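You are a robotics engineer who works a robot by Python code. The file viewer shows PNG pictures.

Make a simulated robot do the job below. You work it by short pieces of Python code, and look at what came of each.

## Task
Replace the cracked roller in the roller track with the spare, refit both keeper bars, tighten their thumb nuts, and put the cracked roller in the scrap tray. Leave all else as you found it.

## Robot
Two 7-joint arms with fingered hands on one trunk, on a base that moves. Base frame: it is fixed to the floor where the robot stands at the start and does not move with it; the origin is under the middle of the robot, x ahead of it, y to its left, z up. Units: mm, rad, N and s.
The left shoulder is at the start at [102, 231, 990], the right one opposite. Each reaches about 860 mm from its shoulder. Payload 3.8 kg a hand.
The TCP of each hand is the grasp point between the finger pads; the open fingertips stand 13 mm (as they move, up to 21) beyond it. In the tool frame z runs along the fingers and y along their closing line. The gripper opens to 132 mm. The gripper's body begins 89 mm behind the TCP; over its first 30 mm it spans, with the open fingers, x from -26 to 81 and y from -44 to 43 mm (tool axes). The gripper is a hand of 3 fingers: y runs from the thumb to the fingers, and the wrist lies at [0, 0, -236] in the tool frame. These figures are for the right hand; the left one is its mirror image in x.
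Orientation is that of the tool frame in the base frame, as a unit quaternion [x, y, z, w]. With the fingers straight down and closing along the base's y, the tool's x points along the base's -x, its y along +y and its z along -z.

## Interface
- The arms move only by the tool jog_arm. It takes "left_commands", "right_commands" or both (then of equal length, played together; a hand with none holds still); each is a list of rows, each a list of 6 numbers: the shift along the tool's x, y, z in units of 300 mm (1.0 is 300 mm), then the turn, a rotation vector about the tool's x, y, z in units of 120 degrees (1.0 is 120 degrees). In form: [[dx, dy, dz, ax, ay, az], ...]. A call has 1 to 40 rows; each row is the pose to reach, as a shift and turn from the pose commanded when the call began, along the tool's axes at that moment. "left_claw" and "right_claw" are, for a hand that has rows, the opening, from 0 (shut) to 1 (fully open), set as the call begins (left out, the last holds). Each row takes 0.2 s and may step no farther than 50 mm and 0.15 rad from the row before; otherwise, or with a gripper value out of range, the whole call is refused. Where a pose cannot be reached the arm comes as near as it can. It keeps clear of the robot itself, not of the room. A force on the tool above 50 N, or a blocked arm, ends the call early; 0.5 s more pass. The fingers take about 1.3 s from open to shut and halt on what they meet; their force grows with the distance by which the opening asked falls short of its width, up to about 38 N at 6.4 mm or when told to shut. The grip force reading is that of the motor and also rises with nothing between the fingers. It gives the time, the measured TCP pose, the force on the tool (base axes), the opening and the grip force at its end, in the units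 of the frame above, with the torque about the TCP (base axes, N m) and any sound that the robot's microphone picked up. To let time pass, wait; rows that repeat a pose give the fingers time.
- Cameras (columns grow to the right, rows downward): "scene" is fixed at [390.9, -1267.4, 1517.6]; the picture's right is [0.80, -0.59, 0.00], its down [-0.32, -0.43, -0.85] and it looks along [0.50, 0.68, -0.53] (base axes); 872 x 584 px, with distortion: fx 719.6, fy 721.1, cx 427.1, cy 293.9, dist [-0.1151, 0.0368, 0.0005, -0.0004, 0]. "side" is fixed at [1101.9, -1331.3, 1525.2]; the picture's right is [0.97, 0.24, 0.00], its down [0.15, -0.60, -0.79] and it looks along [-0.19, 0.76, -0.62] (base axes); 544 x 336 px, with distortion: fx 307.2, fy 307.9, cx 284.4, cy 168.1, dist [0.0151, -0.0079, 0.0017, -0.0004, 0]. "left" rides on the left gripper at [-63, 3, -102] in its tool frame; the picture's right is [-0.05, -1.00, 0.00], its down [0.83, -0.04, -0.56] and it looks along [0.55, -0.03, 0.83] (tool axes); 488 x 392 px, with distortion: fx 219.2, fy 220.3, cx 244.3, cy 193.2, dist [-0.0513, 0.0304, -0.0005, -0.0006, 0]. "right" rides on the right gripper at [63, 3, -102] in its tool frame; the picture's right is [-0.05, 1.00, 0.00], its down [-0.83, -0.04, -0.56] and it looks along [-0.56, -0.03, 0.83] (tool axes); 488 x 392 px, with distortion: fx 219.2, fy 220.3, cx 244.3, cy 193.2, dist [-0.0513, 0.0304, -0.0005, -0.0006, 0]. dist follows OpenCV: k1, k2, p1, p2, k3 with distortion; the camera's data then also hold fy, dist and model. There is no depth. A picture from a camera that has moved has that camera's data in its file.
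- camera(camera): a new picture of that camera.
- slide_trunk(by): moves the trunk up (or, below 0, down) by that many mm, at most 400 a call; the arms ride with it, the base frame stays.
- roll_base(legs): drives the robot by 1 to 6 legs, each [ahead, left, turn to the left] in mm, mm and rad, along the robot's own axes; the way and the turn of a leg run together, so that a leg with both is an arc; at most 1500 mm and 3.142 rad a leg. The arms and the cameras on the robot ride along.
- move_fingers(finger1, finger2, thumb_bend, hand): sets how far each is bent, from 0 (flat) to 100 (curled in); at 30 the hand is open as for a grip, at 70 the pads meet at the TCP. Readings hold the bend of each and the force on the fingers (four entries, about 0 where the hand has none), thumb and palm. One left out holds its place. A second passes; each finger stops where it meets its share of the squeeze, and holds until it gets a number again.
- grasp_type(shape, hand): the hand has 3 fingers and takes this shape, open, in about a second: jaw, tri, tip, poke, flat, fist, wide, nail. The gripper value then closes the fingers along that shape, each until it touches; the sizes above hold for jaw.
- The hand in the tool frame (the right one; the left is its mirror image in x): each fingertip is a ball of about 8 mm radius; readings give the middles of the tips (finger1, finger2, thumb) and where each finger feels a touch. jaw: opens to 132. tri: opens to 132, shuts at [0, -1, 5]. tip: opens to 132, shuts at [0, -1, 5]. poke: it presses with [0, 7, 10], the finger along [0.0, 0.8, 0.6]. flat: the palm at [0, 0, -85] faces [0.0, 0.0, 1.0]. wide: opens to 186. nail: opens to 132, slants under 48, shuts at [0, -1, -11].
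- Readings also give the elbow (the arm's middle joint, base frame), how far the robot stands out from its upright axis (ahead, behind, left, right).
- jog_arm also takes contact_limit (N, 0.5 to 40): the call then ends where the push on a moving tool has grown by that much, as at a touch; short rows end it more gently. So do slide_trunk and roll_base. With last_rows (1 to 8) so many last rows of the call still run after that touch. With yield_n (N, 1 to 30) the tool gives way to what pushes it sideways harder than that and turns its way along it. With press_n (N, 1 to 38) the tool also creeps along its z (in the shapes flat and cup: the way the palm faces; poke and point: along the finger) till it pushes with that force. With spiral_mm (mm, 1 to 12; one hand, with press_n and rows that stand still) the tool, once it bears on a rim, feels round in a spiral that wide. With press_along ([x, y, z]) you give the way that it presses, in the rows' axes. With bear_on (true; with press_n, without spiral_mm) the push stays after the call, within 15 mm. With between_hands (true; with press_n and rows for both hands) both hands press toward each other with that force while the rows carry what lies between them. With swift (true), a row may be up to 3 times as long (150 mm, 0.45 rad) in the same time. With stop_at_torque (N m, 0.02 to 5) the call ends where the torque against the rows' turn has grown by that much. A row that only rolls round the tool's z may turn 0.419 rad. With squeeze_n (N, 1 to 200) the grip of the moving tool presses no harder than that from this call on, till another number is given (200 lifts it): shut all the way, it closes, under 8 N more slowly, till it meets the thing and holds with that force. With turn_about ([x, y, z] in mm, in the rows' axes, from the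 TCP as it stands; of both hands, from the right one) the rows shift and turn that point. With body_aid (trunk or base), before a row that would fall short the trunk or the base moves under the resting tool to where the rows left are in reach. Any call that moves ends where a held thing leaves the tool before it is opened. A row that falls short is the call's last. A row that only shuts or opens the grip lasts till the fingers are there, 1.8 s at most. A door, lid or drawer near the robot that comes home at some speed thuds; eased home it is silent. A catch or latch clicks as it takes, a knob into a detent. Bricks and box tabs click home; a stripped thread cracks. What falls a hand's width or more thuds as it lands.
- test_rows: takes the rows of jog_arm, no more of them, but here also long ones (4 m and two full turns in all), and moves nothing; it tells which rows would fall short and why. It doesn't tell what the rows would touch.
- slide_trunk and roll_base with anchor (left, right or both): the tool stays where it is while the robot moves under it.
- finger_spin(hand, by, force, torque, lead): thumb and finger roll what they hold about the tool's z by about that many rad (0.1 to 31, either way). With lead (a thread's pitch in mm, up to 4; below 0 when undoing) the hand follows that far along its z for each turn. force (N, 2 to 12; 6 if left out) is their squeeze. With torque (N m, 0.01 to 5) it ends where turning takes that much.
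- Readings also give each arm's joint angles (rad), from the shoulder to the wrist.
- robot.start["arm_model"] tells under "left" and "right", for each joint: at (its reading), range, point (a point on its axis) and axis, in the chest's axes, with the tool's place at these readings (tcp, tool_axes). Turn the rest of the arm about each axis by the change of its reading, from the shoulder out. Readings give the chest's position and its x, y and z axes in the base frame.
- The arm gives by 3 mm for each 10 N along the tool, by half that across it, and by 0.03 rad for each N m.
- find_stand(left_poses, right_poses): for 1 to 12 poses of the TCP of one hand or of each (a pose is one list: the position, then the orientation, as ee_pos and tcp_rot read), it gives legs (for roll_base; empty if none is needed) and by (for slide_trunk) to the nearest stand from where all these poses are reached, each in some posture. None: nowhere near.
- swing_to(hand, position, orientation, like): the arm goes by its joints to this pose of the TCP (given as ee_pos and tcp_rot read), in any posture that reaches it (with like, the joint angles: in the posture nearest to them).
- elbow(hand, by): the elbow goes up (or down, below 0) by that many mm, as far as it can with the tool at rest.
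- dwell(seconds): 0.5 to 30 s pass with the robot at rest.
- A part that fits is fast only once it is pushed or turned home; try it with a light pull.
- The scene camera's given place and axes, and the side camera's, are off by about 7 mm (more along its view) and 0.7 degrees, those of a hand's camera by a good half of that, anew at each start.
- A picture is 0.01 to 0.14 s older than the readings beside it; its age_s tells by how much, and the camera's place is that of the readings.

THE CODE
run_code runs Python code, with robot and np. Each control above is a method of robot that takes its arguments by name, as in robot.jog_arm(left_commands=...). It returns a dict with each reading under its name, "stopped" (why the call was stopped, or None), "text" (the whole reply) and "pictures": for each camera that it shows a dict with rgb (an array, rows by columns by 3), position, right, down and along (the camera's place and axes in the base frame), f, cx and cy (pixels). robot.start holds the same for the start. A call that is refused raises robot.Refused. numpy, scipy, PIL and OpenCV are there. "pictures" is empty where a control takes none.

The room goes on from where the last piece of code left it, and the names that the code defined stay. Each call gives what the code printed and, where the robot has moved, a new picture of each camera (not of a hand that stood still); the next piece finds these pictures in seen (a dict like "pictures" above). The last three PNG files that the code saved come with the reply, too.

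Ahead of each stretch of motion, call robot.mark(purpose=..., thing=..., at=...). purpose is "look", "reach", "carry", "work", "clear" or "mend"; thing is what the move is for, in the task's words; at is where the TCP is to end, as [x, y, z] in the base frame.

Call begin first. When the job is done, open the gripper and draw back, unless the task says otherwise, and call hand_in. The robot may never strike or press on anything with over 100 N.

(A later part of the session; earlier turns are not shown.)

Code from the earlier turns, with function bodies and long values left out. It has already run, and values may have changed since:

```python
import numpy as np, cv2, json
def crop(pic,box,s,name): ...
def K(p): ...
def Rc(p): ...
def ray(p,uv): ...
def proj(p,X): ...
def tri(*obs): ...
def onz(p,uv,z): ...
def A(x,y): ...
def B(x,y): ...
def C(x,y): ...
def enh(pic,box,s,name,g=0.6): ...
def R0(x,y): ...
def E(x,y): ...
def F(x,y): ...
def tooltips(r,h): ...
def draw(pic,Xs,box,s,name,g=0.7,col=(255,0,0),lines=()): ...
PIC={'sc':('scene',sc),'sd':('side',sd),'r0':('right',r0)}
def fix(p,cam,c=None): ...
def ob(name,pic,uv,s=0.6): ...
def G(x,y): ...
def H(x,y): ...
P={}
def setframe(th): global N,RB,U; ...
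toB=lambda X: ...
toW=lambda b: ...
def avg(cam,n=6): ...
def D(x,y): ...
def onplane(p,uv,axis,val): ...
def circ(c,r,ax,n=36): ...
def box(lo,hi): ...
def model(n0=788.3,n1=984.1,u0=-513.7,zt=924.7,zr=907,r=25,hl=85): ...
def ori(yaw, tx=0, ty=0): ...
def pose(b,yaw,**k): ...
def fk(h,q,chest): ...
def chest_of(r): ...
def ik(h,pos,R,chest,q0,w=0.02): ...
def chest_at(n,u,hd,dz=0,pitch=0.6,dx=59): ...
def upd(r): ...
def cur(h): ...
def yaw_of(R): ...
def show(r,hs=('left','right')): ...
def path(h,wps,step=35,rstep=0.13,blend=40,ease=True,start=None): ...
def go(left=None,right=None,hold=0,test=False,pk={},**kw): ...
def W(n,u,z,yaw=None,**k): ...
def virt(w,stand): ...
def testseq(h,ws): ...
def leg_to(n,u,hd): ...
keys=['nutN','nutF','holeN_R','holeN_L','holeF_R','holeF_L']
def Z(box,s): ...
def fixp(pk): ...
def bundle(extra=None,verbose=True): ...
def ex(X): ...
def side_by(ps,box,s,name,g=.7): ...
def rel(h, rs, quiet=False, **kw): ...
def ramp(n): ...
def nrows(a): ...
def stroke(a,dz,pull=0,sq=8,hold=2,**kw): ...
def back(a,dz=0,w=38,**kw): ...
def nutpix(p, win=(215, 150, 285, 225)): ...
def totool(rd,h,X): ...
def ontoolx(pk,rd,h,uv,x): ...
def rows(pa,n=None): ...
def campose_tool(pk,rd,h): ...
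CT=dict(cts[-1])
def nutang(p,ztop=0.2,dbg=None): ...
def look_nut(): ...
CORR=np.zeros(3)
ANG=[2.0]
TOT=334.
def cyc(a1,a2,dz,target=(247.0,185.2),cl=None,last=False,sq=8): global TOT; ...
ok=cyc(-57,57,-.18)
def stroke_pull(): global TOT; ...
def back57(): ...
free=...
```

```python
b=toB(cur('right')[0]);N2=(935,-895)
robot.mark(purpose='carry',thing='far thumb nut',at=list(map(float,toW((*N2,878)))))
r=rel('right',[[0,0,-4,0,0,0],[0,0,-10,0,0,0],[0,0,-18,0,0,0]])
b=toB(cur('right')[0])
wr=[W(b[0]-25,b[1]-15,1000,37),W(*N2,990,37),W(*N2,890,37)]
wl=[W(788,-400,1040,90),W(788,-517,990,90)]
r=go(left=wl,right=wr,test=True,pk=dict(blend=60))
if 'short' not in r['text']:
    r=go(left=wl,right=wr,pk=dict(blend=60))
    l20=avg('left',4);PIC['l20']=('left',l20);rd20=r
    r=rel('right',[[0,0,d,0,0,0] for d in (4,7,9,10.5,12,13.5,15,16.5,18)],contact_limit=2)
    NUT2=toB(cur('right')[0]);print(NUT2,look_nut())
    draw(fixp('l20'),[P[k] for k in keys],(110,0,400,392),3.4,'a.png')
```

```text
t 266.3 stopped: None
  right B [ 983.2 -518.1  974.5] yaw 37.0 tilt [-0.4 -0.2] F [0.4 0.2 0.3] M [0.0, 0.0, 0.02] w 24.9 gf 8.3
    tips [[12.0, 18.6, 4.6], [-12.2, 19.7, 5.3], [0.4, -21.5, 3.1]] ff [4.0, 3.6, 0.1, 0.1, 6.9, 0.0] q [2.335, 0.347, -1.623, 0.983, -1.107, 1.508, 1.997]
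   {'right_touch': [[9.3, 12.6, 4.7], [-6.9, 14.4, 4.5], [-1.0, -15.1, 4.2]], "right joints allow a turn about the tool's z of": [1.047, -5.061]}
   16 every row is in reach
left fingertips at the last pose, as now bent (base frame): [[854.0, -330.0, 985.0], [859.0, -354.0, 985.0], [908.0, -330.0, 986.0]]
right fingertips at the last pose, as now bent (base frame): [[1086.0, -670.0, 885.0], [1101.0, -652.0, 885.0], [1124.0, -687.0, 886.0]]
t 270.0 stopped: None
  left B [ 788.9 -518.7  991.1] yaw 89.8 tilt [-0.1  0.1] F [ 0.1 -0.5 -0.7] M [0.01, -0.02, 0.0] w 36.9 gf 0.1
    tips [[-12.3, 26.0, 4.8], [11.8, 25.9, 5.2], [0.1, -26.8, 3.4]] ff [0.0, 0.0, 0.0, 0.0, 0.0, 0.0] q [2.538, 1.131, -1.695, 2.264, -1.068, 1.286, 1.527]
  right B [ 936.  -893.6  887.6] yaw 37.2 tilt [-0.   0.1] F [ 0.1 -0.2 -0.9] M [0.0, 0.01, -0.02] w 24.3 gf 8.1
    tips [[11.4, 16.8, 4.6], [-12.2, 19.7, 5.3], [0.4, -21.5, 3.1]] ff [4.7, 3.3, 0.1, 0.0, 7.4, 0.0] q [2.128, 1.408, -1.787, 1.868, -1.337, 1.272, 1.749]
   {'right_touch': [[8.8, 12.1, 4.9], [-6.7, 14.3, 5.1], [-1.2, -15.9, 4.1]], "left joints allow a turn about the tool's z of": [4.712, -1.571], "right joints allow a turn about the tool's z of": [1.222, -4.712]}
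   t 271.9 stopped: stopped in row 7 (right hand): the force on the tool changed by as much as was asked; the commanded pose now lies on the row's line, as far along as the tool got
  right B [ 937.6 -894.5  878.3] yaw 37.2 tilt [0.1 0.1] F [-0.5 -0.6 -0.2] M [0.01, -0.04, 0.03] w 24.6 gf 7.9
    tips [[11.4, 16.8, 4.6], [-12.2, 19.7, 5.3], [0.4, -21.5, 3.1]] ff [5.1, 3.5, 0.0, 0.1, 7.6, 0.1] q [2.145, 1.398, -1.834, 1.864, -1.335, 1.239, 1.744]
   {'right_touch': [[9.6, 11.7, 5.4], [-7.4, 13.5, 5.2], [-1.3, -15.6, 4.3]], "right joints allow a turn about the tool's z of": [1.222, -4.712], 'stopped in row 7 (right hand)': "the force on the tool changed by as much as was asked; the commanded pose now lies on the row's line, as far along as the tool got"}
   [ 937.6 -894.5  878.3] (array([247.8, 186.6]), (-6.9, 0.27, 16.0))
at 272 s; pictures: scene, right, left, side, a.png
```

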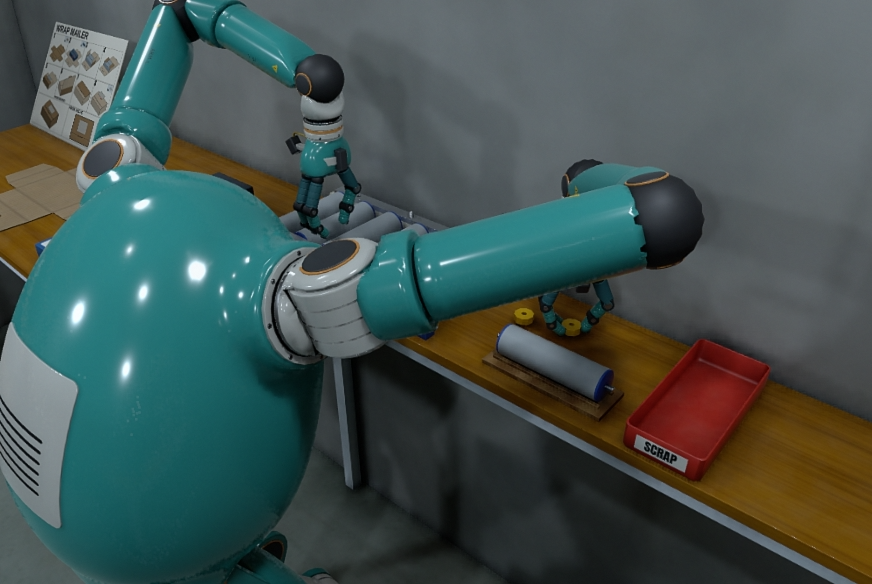

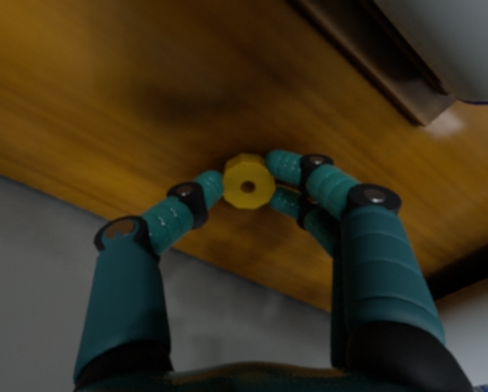

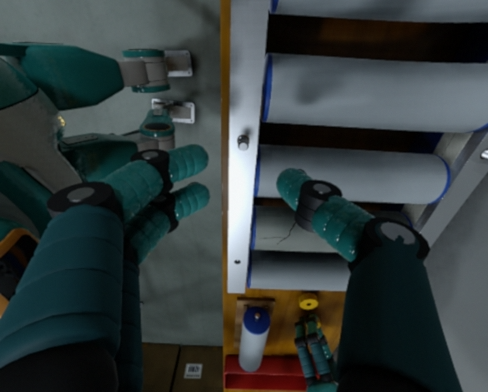

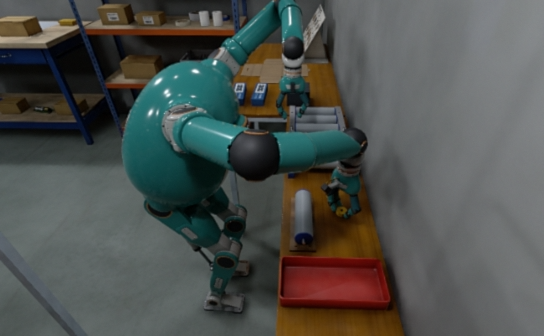

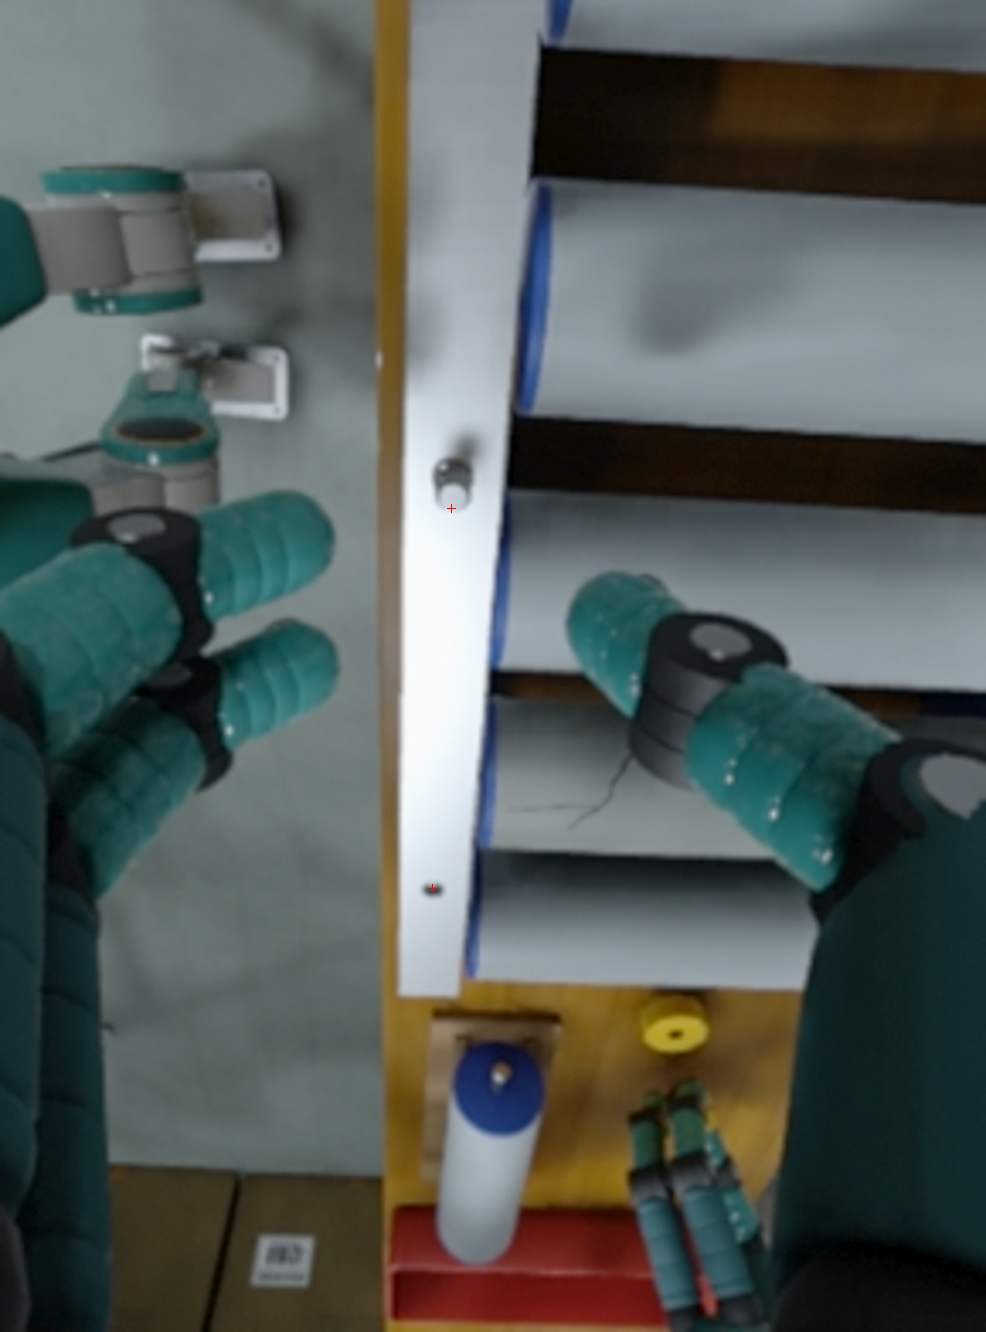

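```python
robot.mark(purpose='clear',thing='far thumb nut',at=list(map(float,toW(NUT2+[0,0,30]))))
r=rel('right',[[0]*6,[0,0,-5,0,0,0],[0,0,-16,0,0,0],[0,0,-30,0,0,0]],right_claw=44/132)
r21=avg('right',3);PIC['r21']=('right',r21);rd21=r
robot.mark(purpose='reach',thing='near keeper bar',at=list(map(float,toW((788,-517.5,927)))))
b=toB(cur('right')[0])
r=go(left=[W(788.2,-517.5,945,90)],right=[W(b[0],b[1],960,37),W(886,-830,1030,15)],pk=dict(step=25))
l22=avg('left',4);PIC['l22']=('left',l22);rd22=r;r22=avg('right',4);PIC['r22']=('right',r22)
draw(fixp('l22'),[P[k] for k in keys]+list(tooltips(r,'left')),(150,100,350,350),5,'a.png',lines=box((778,-717.5,918.4),(798,-317.5,926.4)))
```

```text
t 273.9 stopped: None
  right B [ 938.1 -894.8  908.2] yaw 37.2 tilt [0.1 0.1] F [ 0.4 -0.1  0.3] M [-0.01, -0.01, -0.02] w 43.8 gf 0.1
    tips [[11.4, 29.5, 4.3], [-11.8, 30.0, 5.1], [0.5, -30.4, 3.9]] ff [0.0, 0.1, 0.1, 0.0, 0.1, 0.1] q [2.189, 1.419, -1.801, 1.857, -1.299, 1.307, 1.73]
   {"right joints allow a turn about the tool's z of": [1.222, -4.712]}
   t 276.2 stopped: None
  left B [ 787.7 -518.   945.7] yaw 89.8 tilt [-0.1  0.1] F [0.3 0.3 0.3] M [0.01, 0.04, 0.02] w 36.9 gf 0.2
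    tips [[-12.3, 26.0, 4.8], [11.8, 25.9, 5.2], [0.1, -26.8, 3.4]] ff [0.0, 0.0, 0.0, 0.0, 0.0, 0.0] q [2.464, 1.107, -1.738, 2.316, -1.194, 1.213, 1.588]
  right B [ 883.4 -828.3 1032.1] yaw 14.9 tilt [ 0.2 -0.1] F [ 0.3 -1.1 -0.4] M [0.0, 0.01, -0.01] w 43.8 gf 0.1
    tips [[11.4, 29.5, 4.3], [-11.8, 30.0, 5.1], [0.5, -30.4, 3.9]] ff [0.0, 0.0, 0.1, 0.2, 0.0, 0.1] q [2.491, 1.401, -1.721, 1.976, -1.091, 1.531, 2.325]
   {"left joints allow a turn about the tool's z of": [4.712, -1.571], "right joints allow a turn about the tool's z of": [0.698, -5.411]}
at 276 s; pictures: scene, right, left, side, a.png
```

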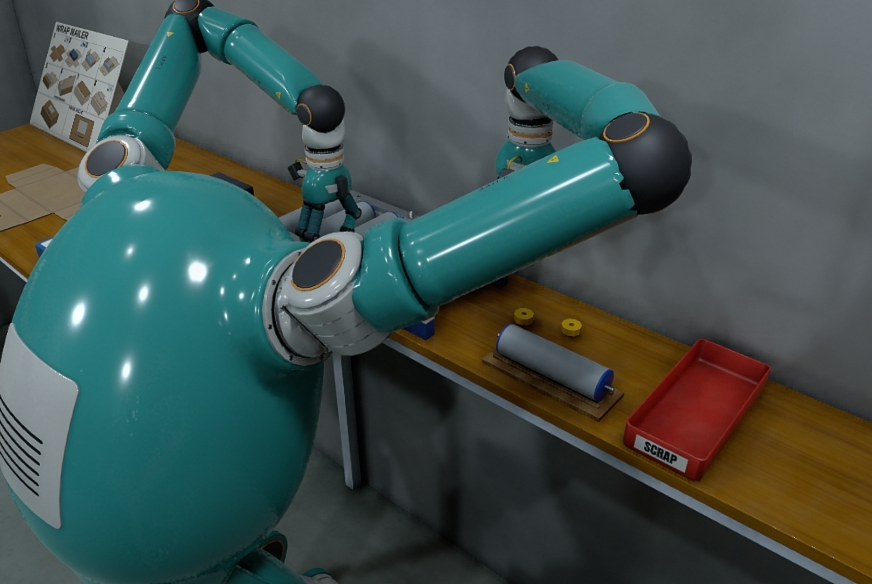

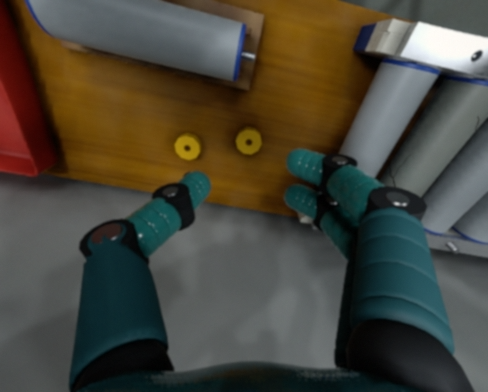

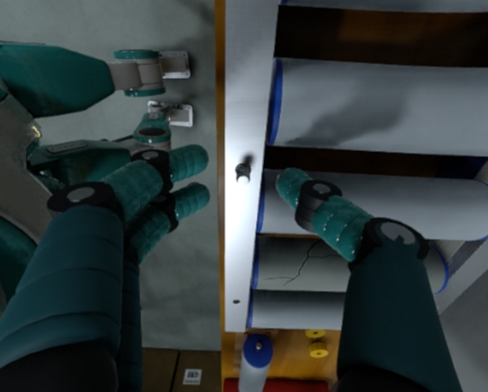

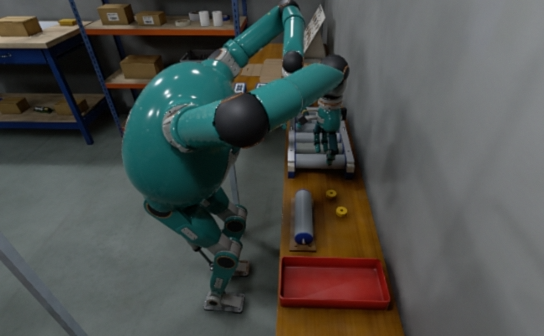

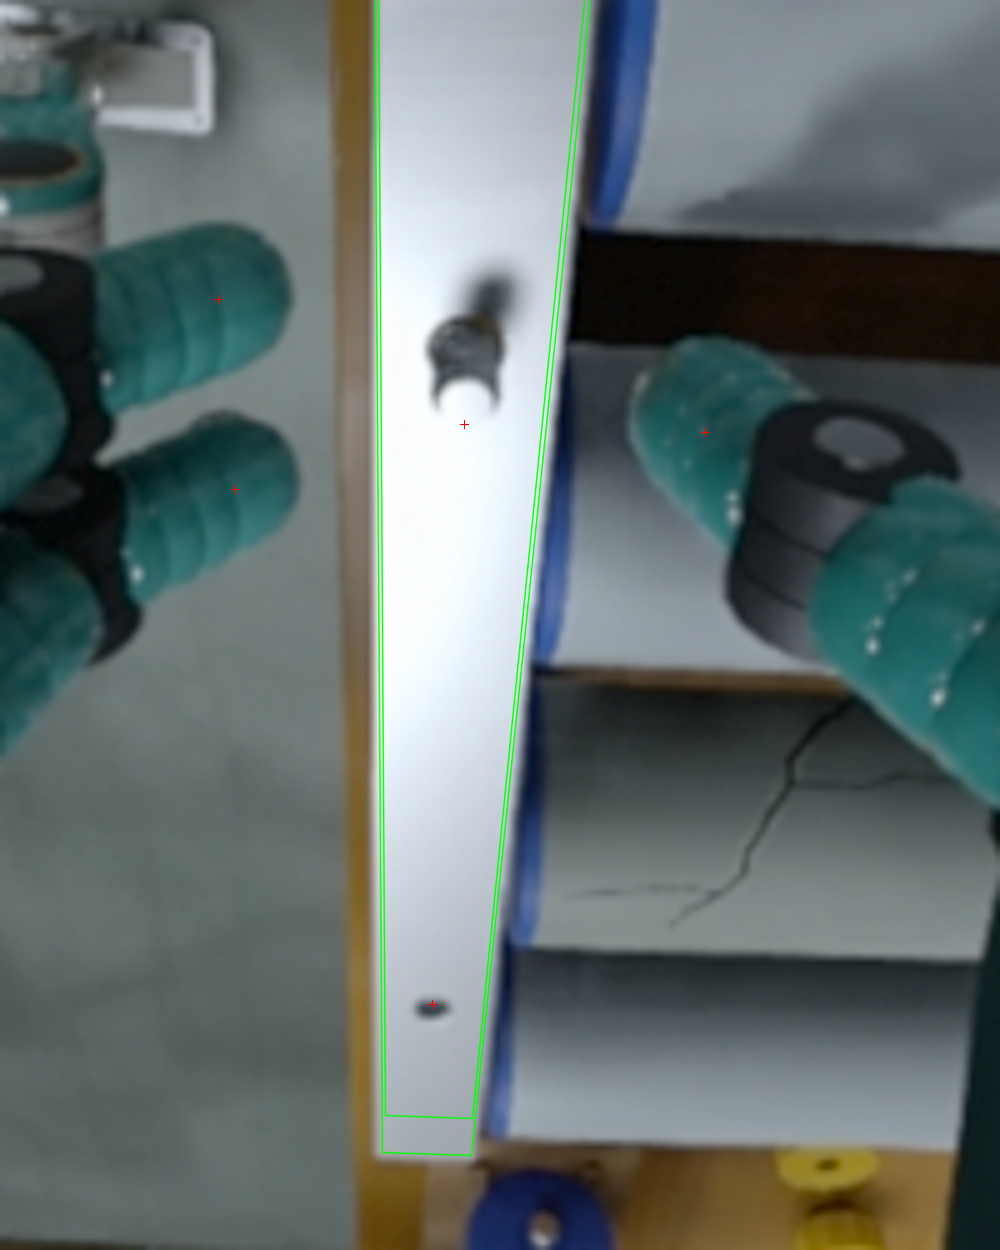

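```python
r=rel('left',[[0,0,d,0,0,0] for d in (5,10,14,17,18.2)],contact_limit=3)
l23=avg('left',3);PIC['l23']=('left',l23);rd23=r
r=rel('left',[[0]*6]*3,left_claw=0,squeeze_n=25)
l24=avg('left',3);rd24=r
side_by([l23,l24],(170,110,330,370),4.5,'a.png')
```

```text
t 277.5 stopped: None
  left B [ 786.9 -517.4  927.2] yaw 89.8 tilt [-0.1  0.1] F [0.6 0.3 0.6] M [-0.05, -0.04, 0.04] w 36.9 gf 0.0
    tips [[-12.3, 26.0, 4.8], [11.8, 25.9, 5.2], [0.1, -26.8, 3.4]] ff [0.1, 0.0, 0.0, 0.0, 0.1, 0.0] q [2.45, 1.087, -1.78, 2.328, -1.241, 1.169, 1.611]
   {"left joints allow a turn about the tool's z of": [4.712, -1.571]}
   t 279.1 stopped: None
  left B [ 787.2 -517.3  927. ] yaw 89.8 tilt [-0.1  0.1] F [ 0.7 -0.2 -0.4] M [0.01, -0.02, -0.03] w 18.5 gf 24.8
    tips [[-12.0, 16.4, 5.7], [11.8, 15.4, 5.4], [-0.3, -17.2, 3.1]] ff [11.2, 11.2, 0.1, 0.0, 22.6, 0.0] q [2.45, 1.087, -1.78, 2.328, -1.241, 1.169, 1.611]
   {'left_mean force': [0.02, -0.14, 0.14], 'left_touch': [[-12.5, 11.4, 5.6], [11.9, 10.8, 5.4], [0.4, -11.0, 3.2]], 'right_mean force': [-0.07, 0.02, -0.23], "left joints allow a turn about the tool's z of": [4.712, -1.571]}
at 279 s; pictures: scene, left, side, a.png
```

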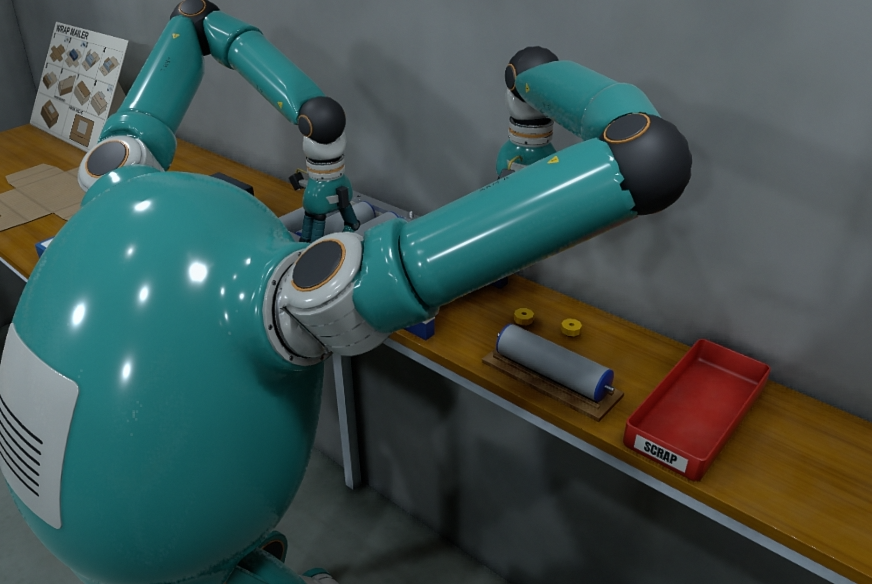

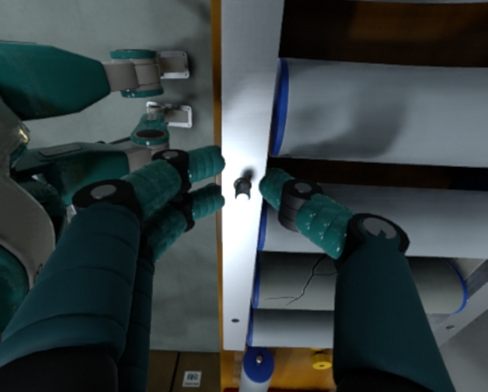

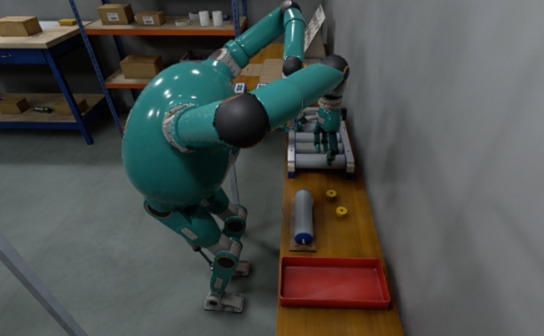

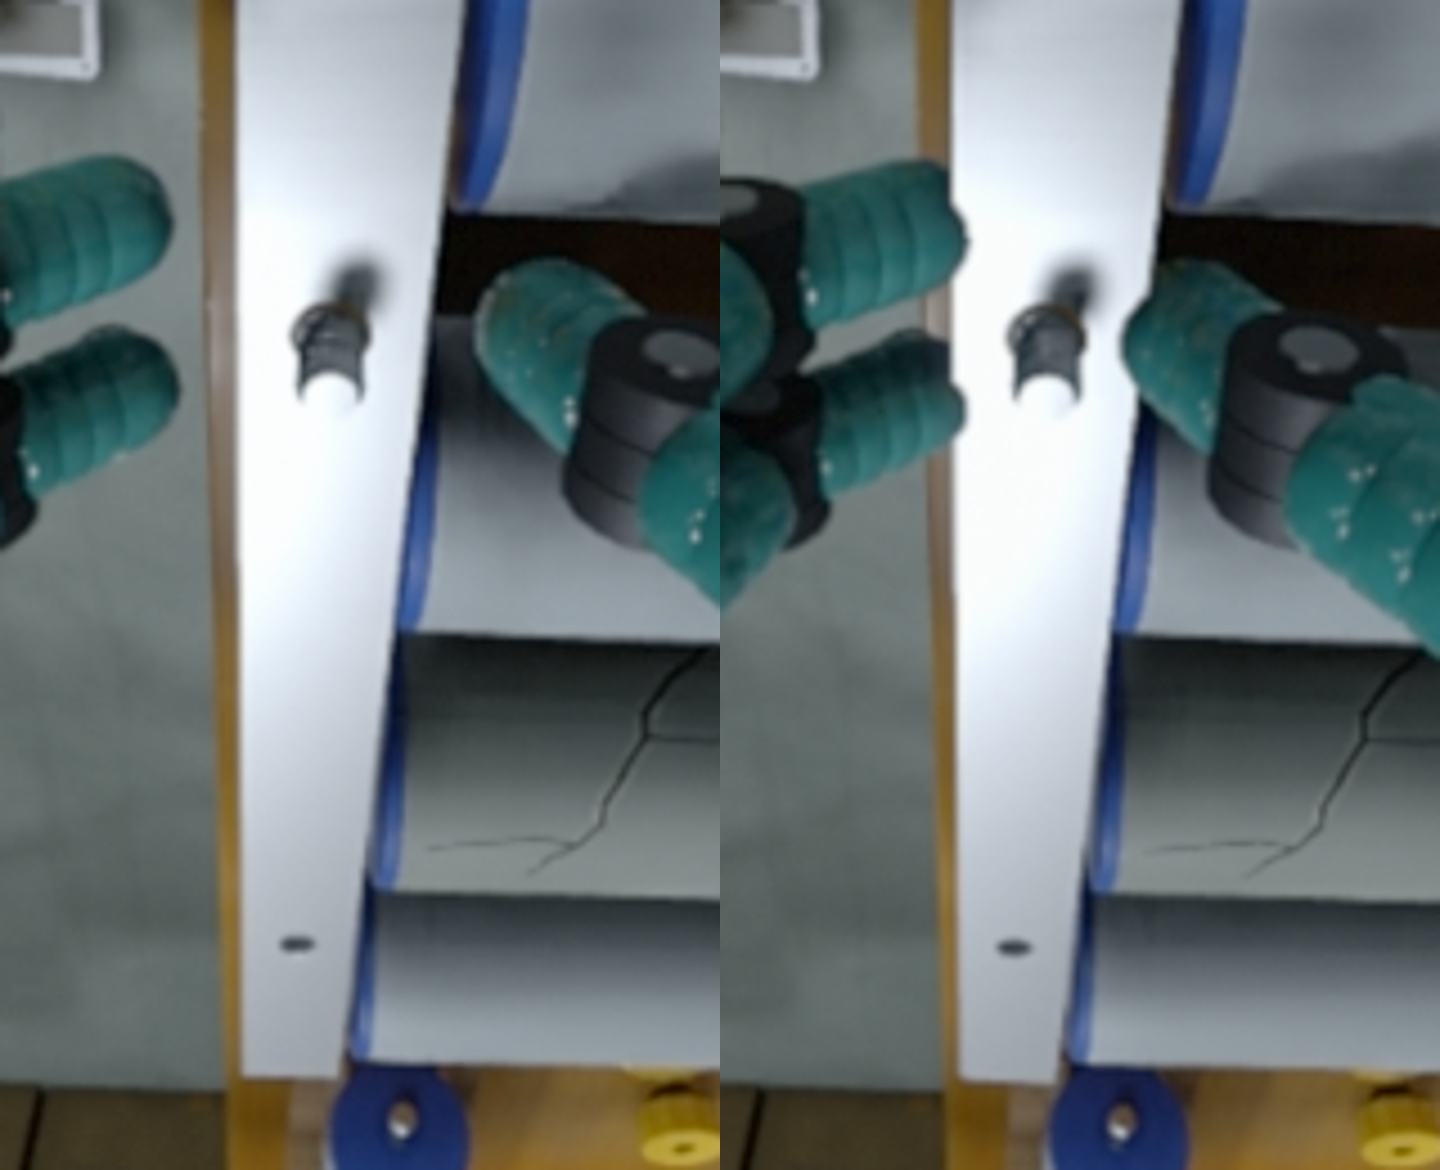

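```python
robot.mark(purpose='carry',thing='near keeper bar',at=list(map(float,toW((830,-378,940)))))
r=rel('left',[[0,0,-d,0,0,0] for d in (2,5,9,14,19,24,29,32,32)],contact_limit=14)
l25=avg('left',3);PIC['l25']=('left',l25);rd25=r
side_by([l24,l25],(170,110,330,370),4.5,'a.png')
```

```text
t 281.1 stopped: None
  left B [ 787.  -518.   960.1] yaw 89.8 tilt [-0.1  0.1] F [-0.4 -0.2 -2.2] M [0.02, 0.01, -0.03] w 18.8 gf 24.7
    tips [[-12.0, 16.4, 5.7], [11.8, 15.4, 5.4], [-0.3, -17.2, 3.1]] ff [11.5, 11.5, 0.0, 0.0, 23.0, 0.0] q [2.498, 1.115, -1.728, 2.304, -1.147, 1.234, 1.569]
   {'left_touch': [[-12.0, 11.3, 5.2], [12.2, 11.3, 4.8], [-0.3, -11.7, 2.4]], "left joints allow a turn about the tool's z of": [4.712, -1.571]}
at 281 s; pictures: scene, left, side, a.png
```

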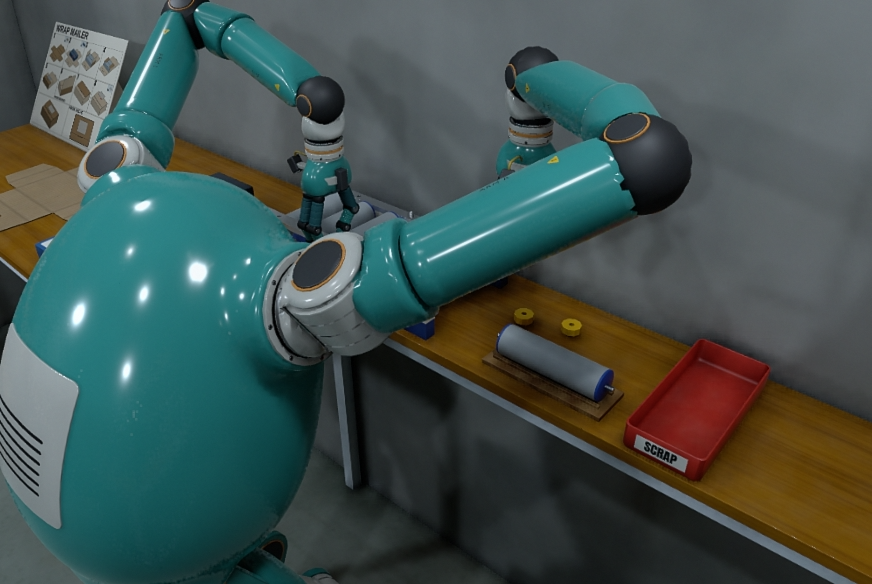

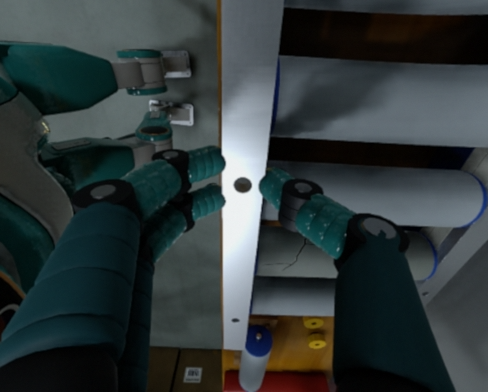

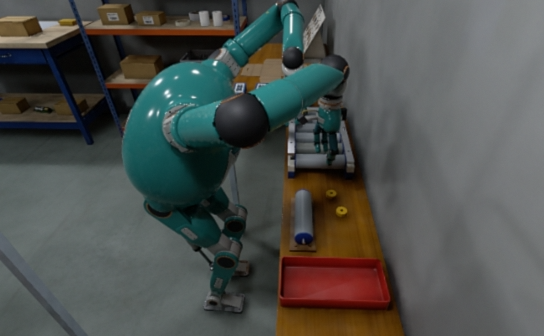

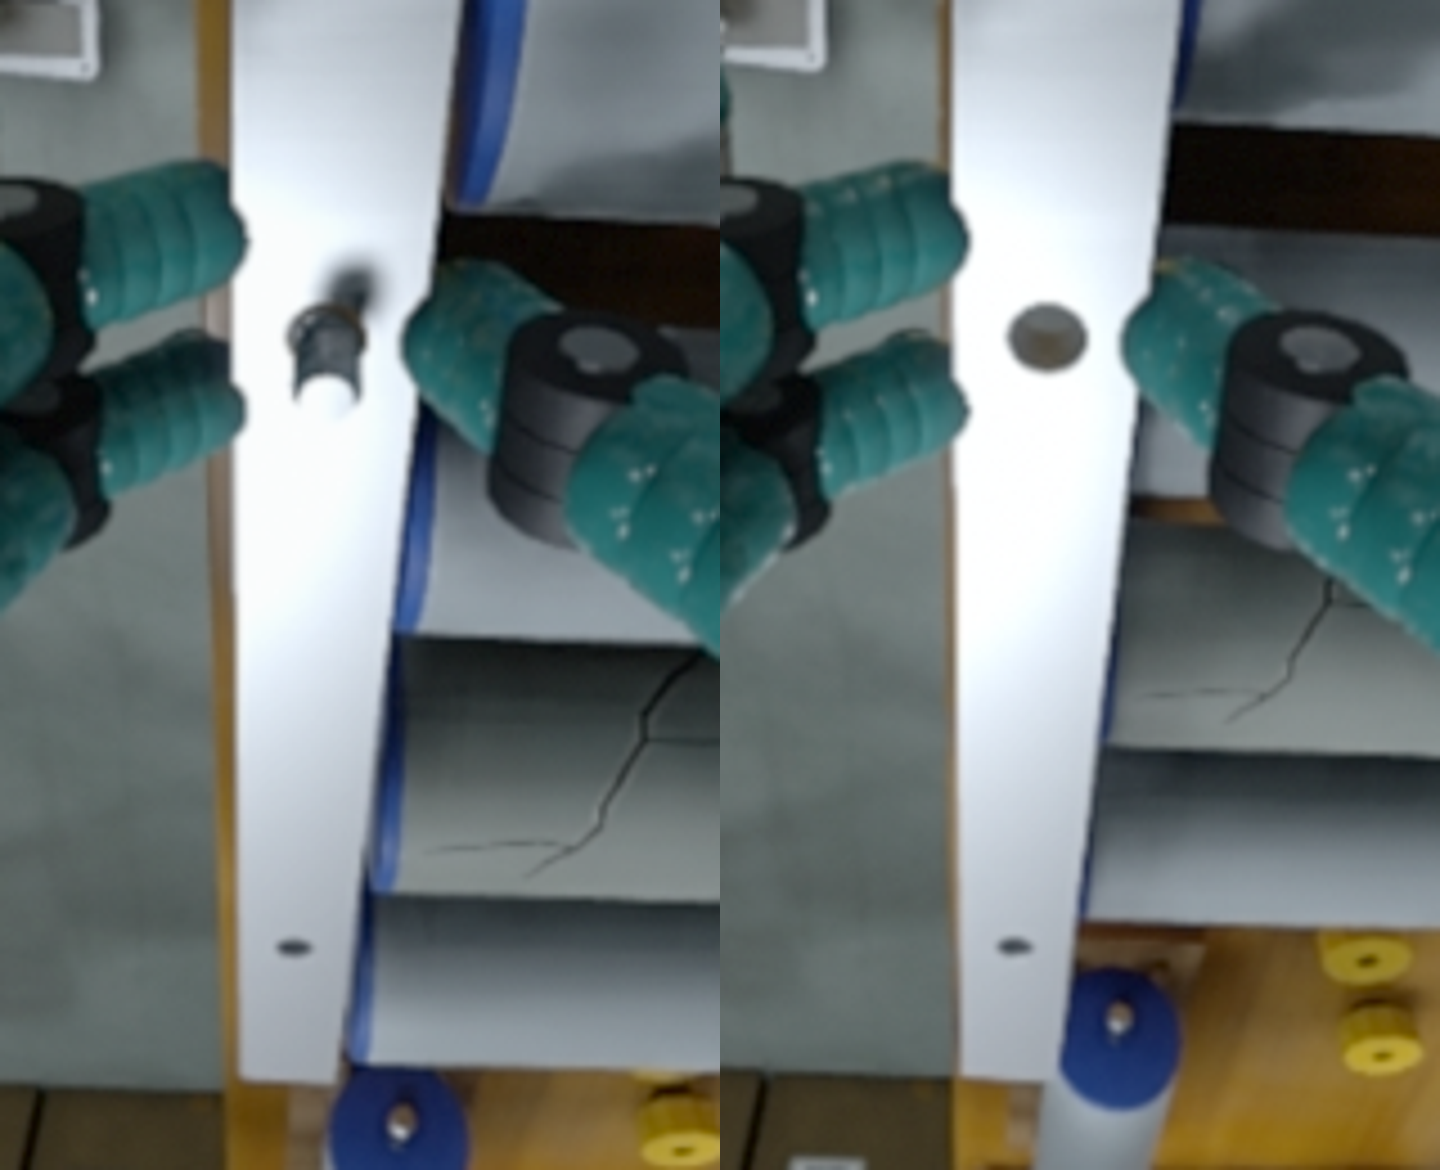

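```python
for a,b in (((357,350),(775,252)),((432,318),(836,252))):
    X,e=tri((fixp('sc'),E(*a)),(fixp('sd'),F(*b)));print(toB(X),e)
def model2(zr=906,hl=81,u0=-517.5,nm=886):
    return [circ((nm+s*hl,u0+175-70*k,zr),25,0) for k in range(6) for s in (-1,1)]
draw(fixp('l20'),[],(220,0,488,310),4,'a.png',lines=model2())
draw(fixp('r14'),[],(0,0,488,260),3,'b.png',lines=model2())
draw(fixp('sc'),[],(240,180,520,345),5.2,'c.png',lines=model2())
```

```text
[ 764.1 -192.5  928.6] [2.0955289216570994, 2.09552892165733]
[ 868.8 -195.7  931.7] [2.490687963891764, 2.490687963891853]
at 281 s; pictures: a.png, b.png, c.png
```

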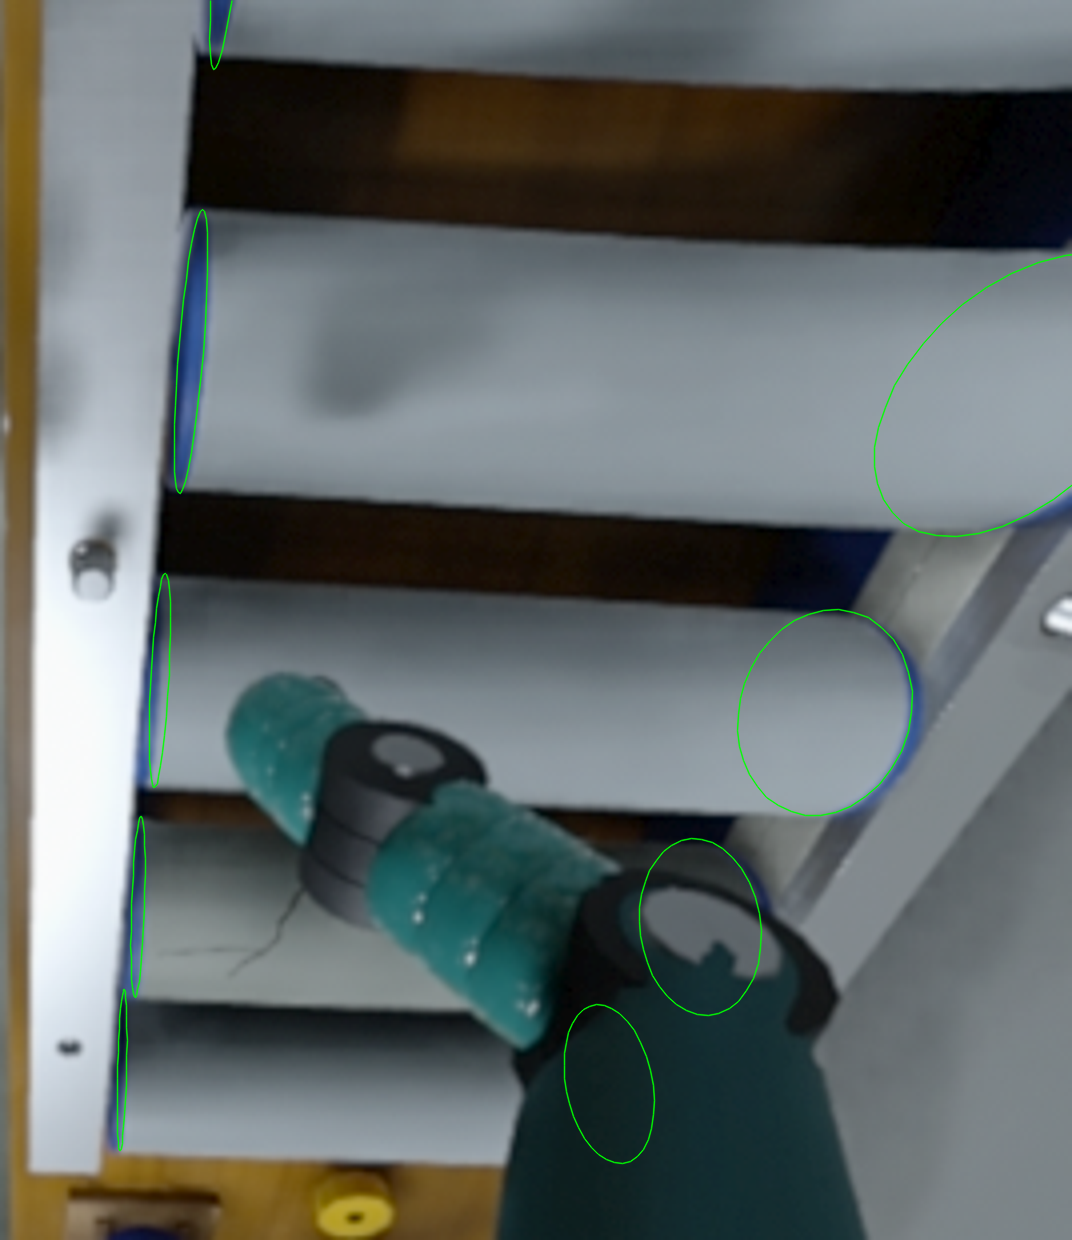

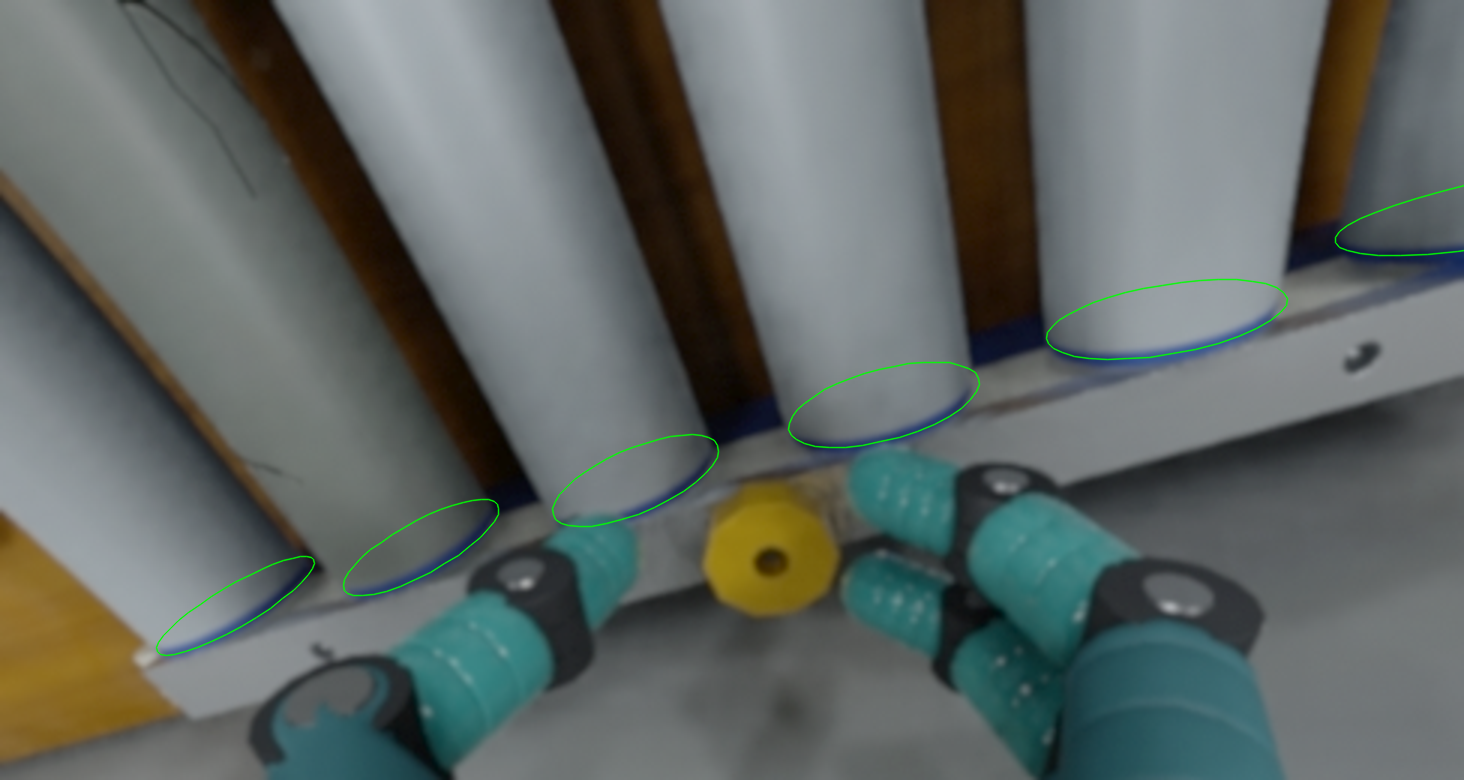

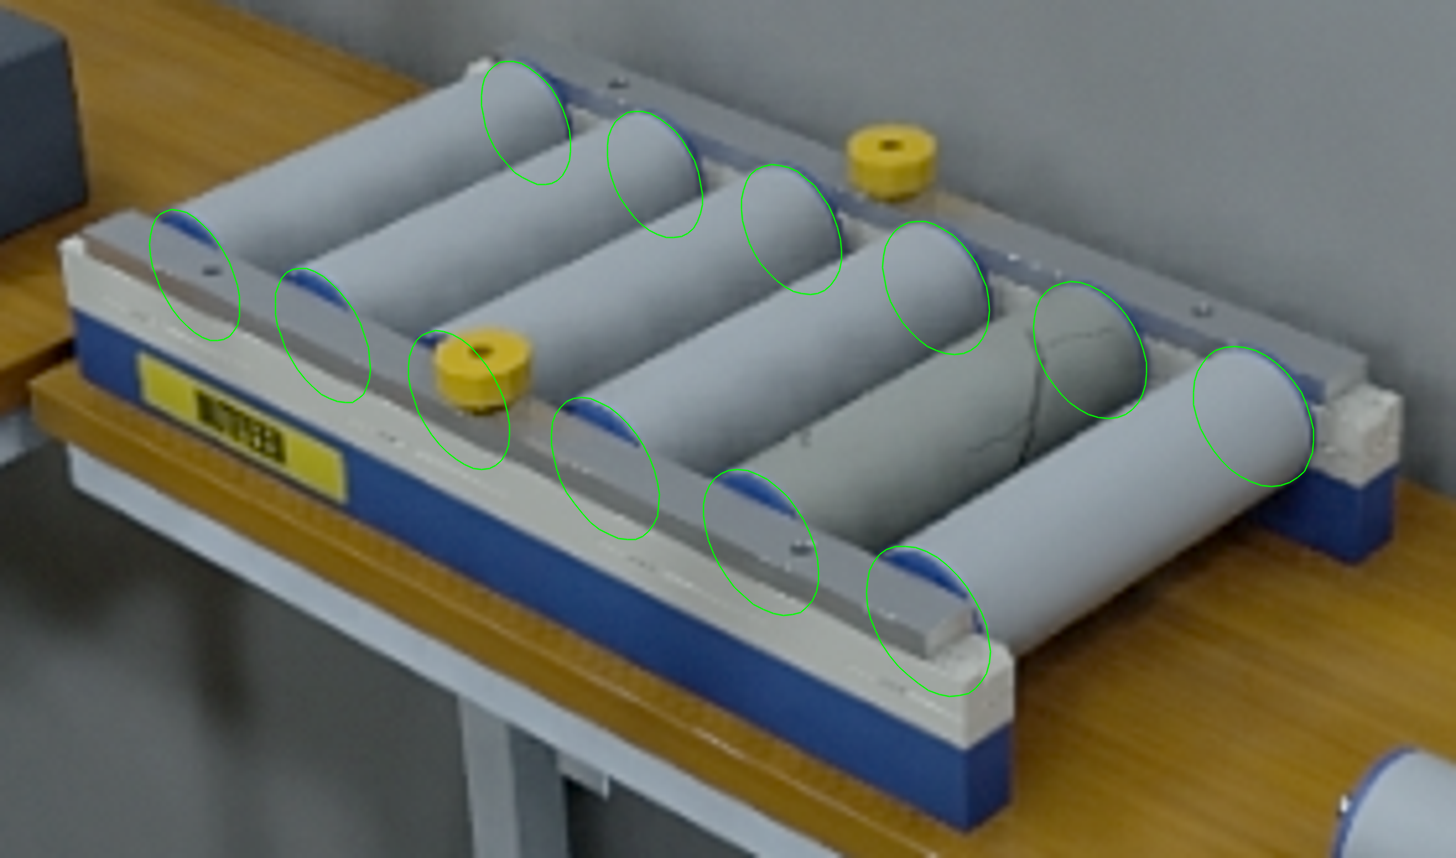

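```python
print([toB(onz(fixp('l4'),p,z_)) for p in ((322,79),(207,75)) for z_ in (930,856)])
robot.mark(purpose='carry',thing='near keeper bar',at=list(map(float,toW((864,-381,940)))))
wl=[W(815,-490,972,86),W(864,-381,972,80),W(864,-381,948,80)]
r=go(left=wl,pk=dict(step=22,blend=[25,20]))
l26=avg('left',3);PIC['l26']=('left',l26);sc26=avg('scene',3);sd26=avg('side',4)
crop(sd26,(270,60,380,190),8,'a.png')
side_by([l25,l26],(170,110,330,370),4.5,'b.png')
```

```text
[array([ 870.3, -191.3,  930. ]), array([ 893.6, -197.1,  856. ]), array([ 761.9, -192.4,  930. ]), array([ 750.3, -198.5,  856. ])]
t 283.8 stopped: None
  left B [ 864.1 -379.9  946.1] yaw 80.2 tilt [ 0.  -0.3] F [-0.2 -0.7 -2.9] M [-0.01, 0.0, 0.01] w 18.8 gf 24.5
    tips [[-12.0, 16.4, 5.7], [11.8, 15.4, 5.4], [-0.3, -17.2, 3.1]] ff [11.5, 11.3, 0.0, 0.0, 22.8, 0.1] q [2.356, 1.485, -1.801, 2.161, -1.25, 1.349, 0.902]
   {'left_touch': [[-12.2, 11.3, 6.0], [11.7, 10.5, 5.5], [-0.1, -10.8, 3.2]], "left joints allow a turn about the tool's z of": [3.84, -2.094]}
at 284 s; pictures: scene, left, side, a.png, b.png
```

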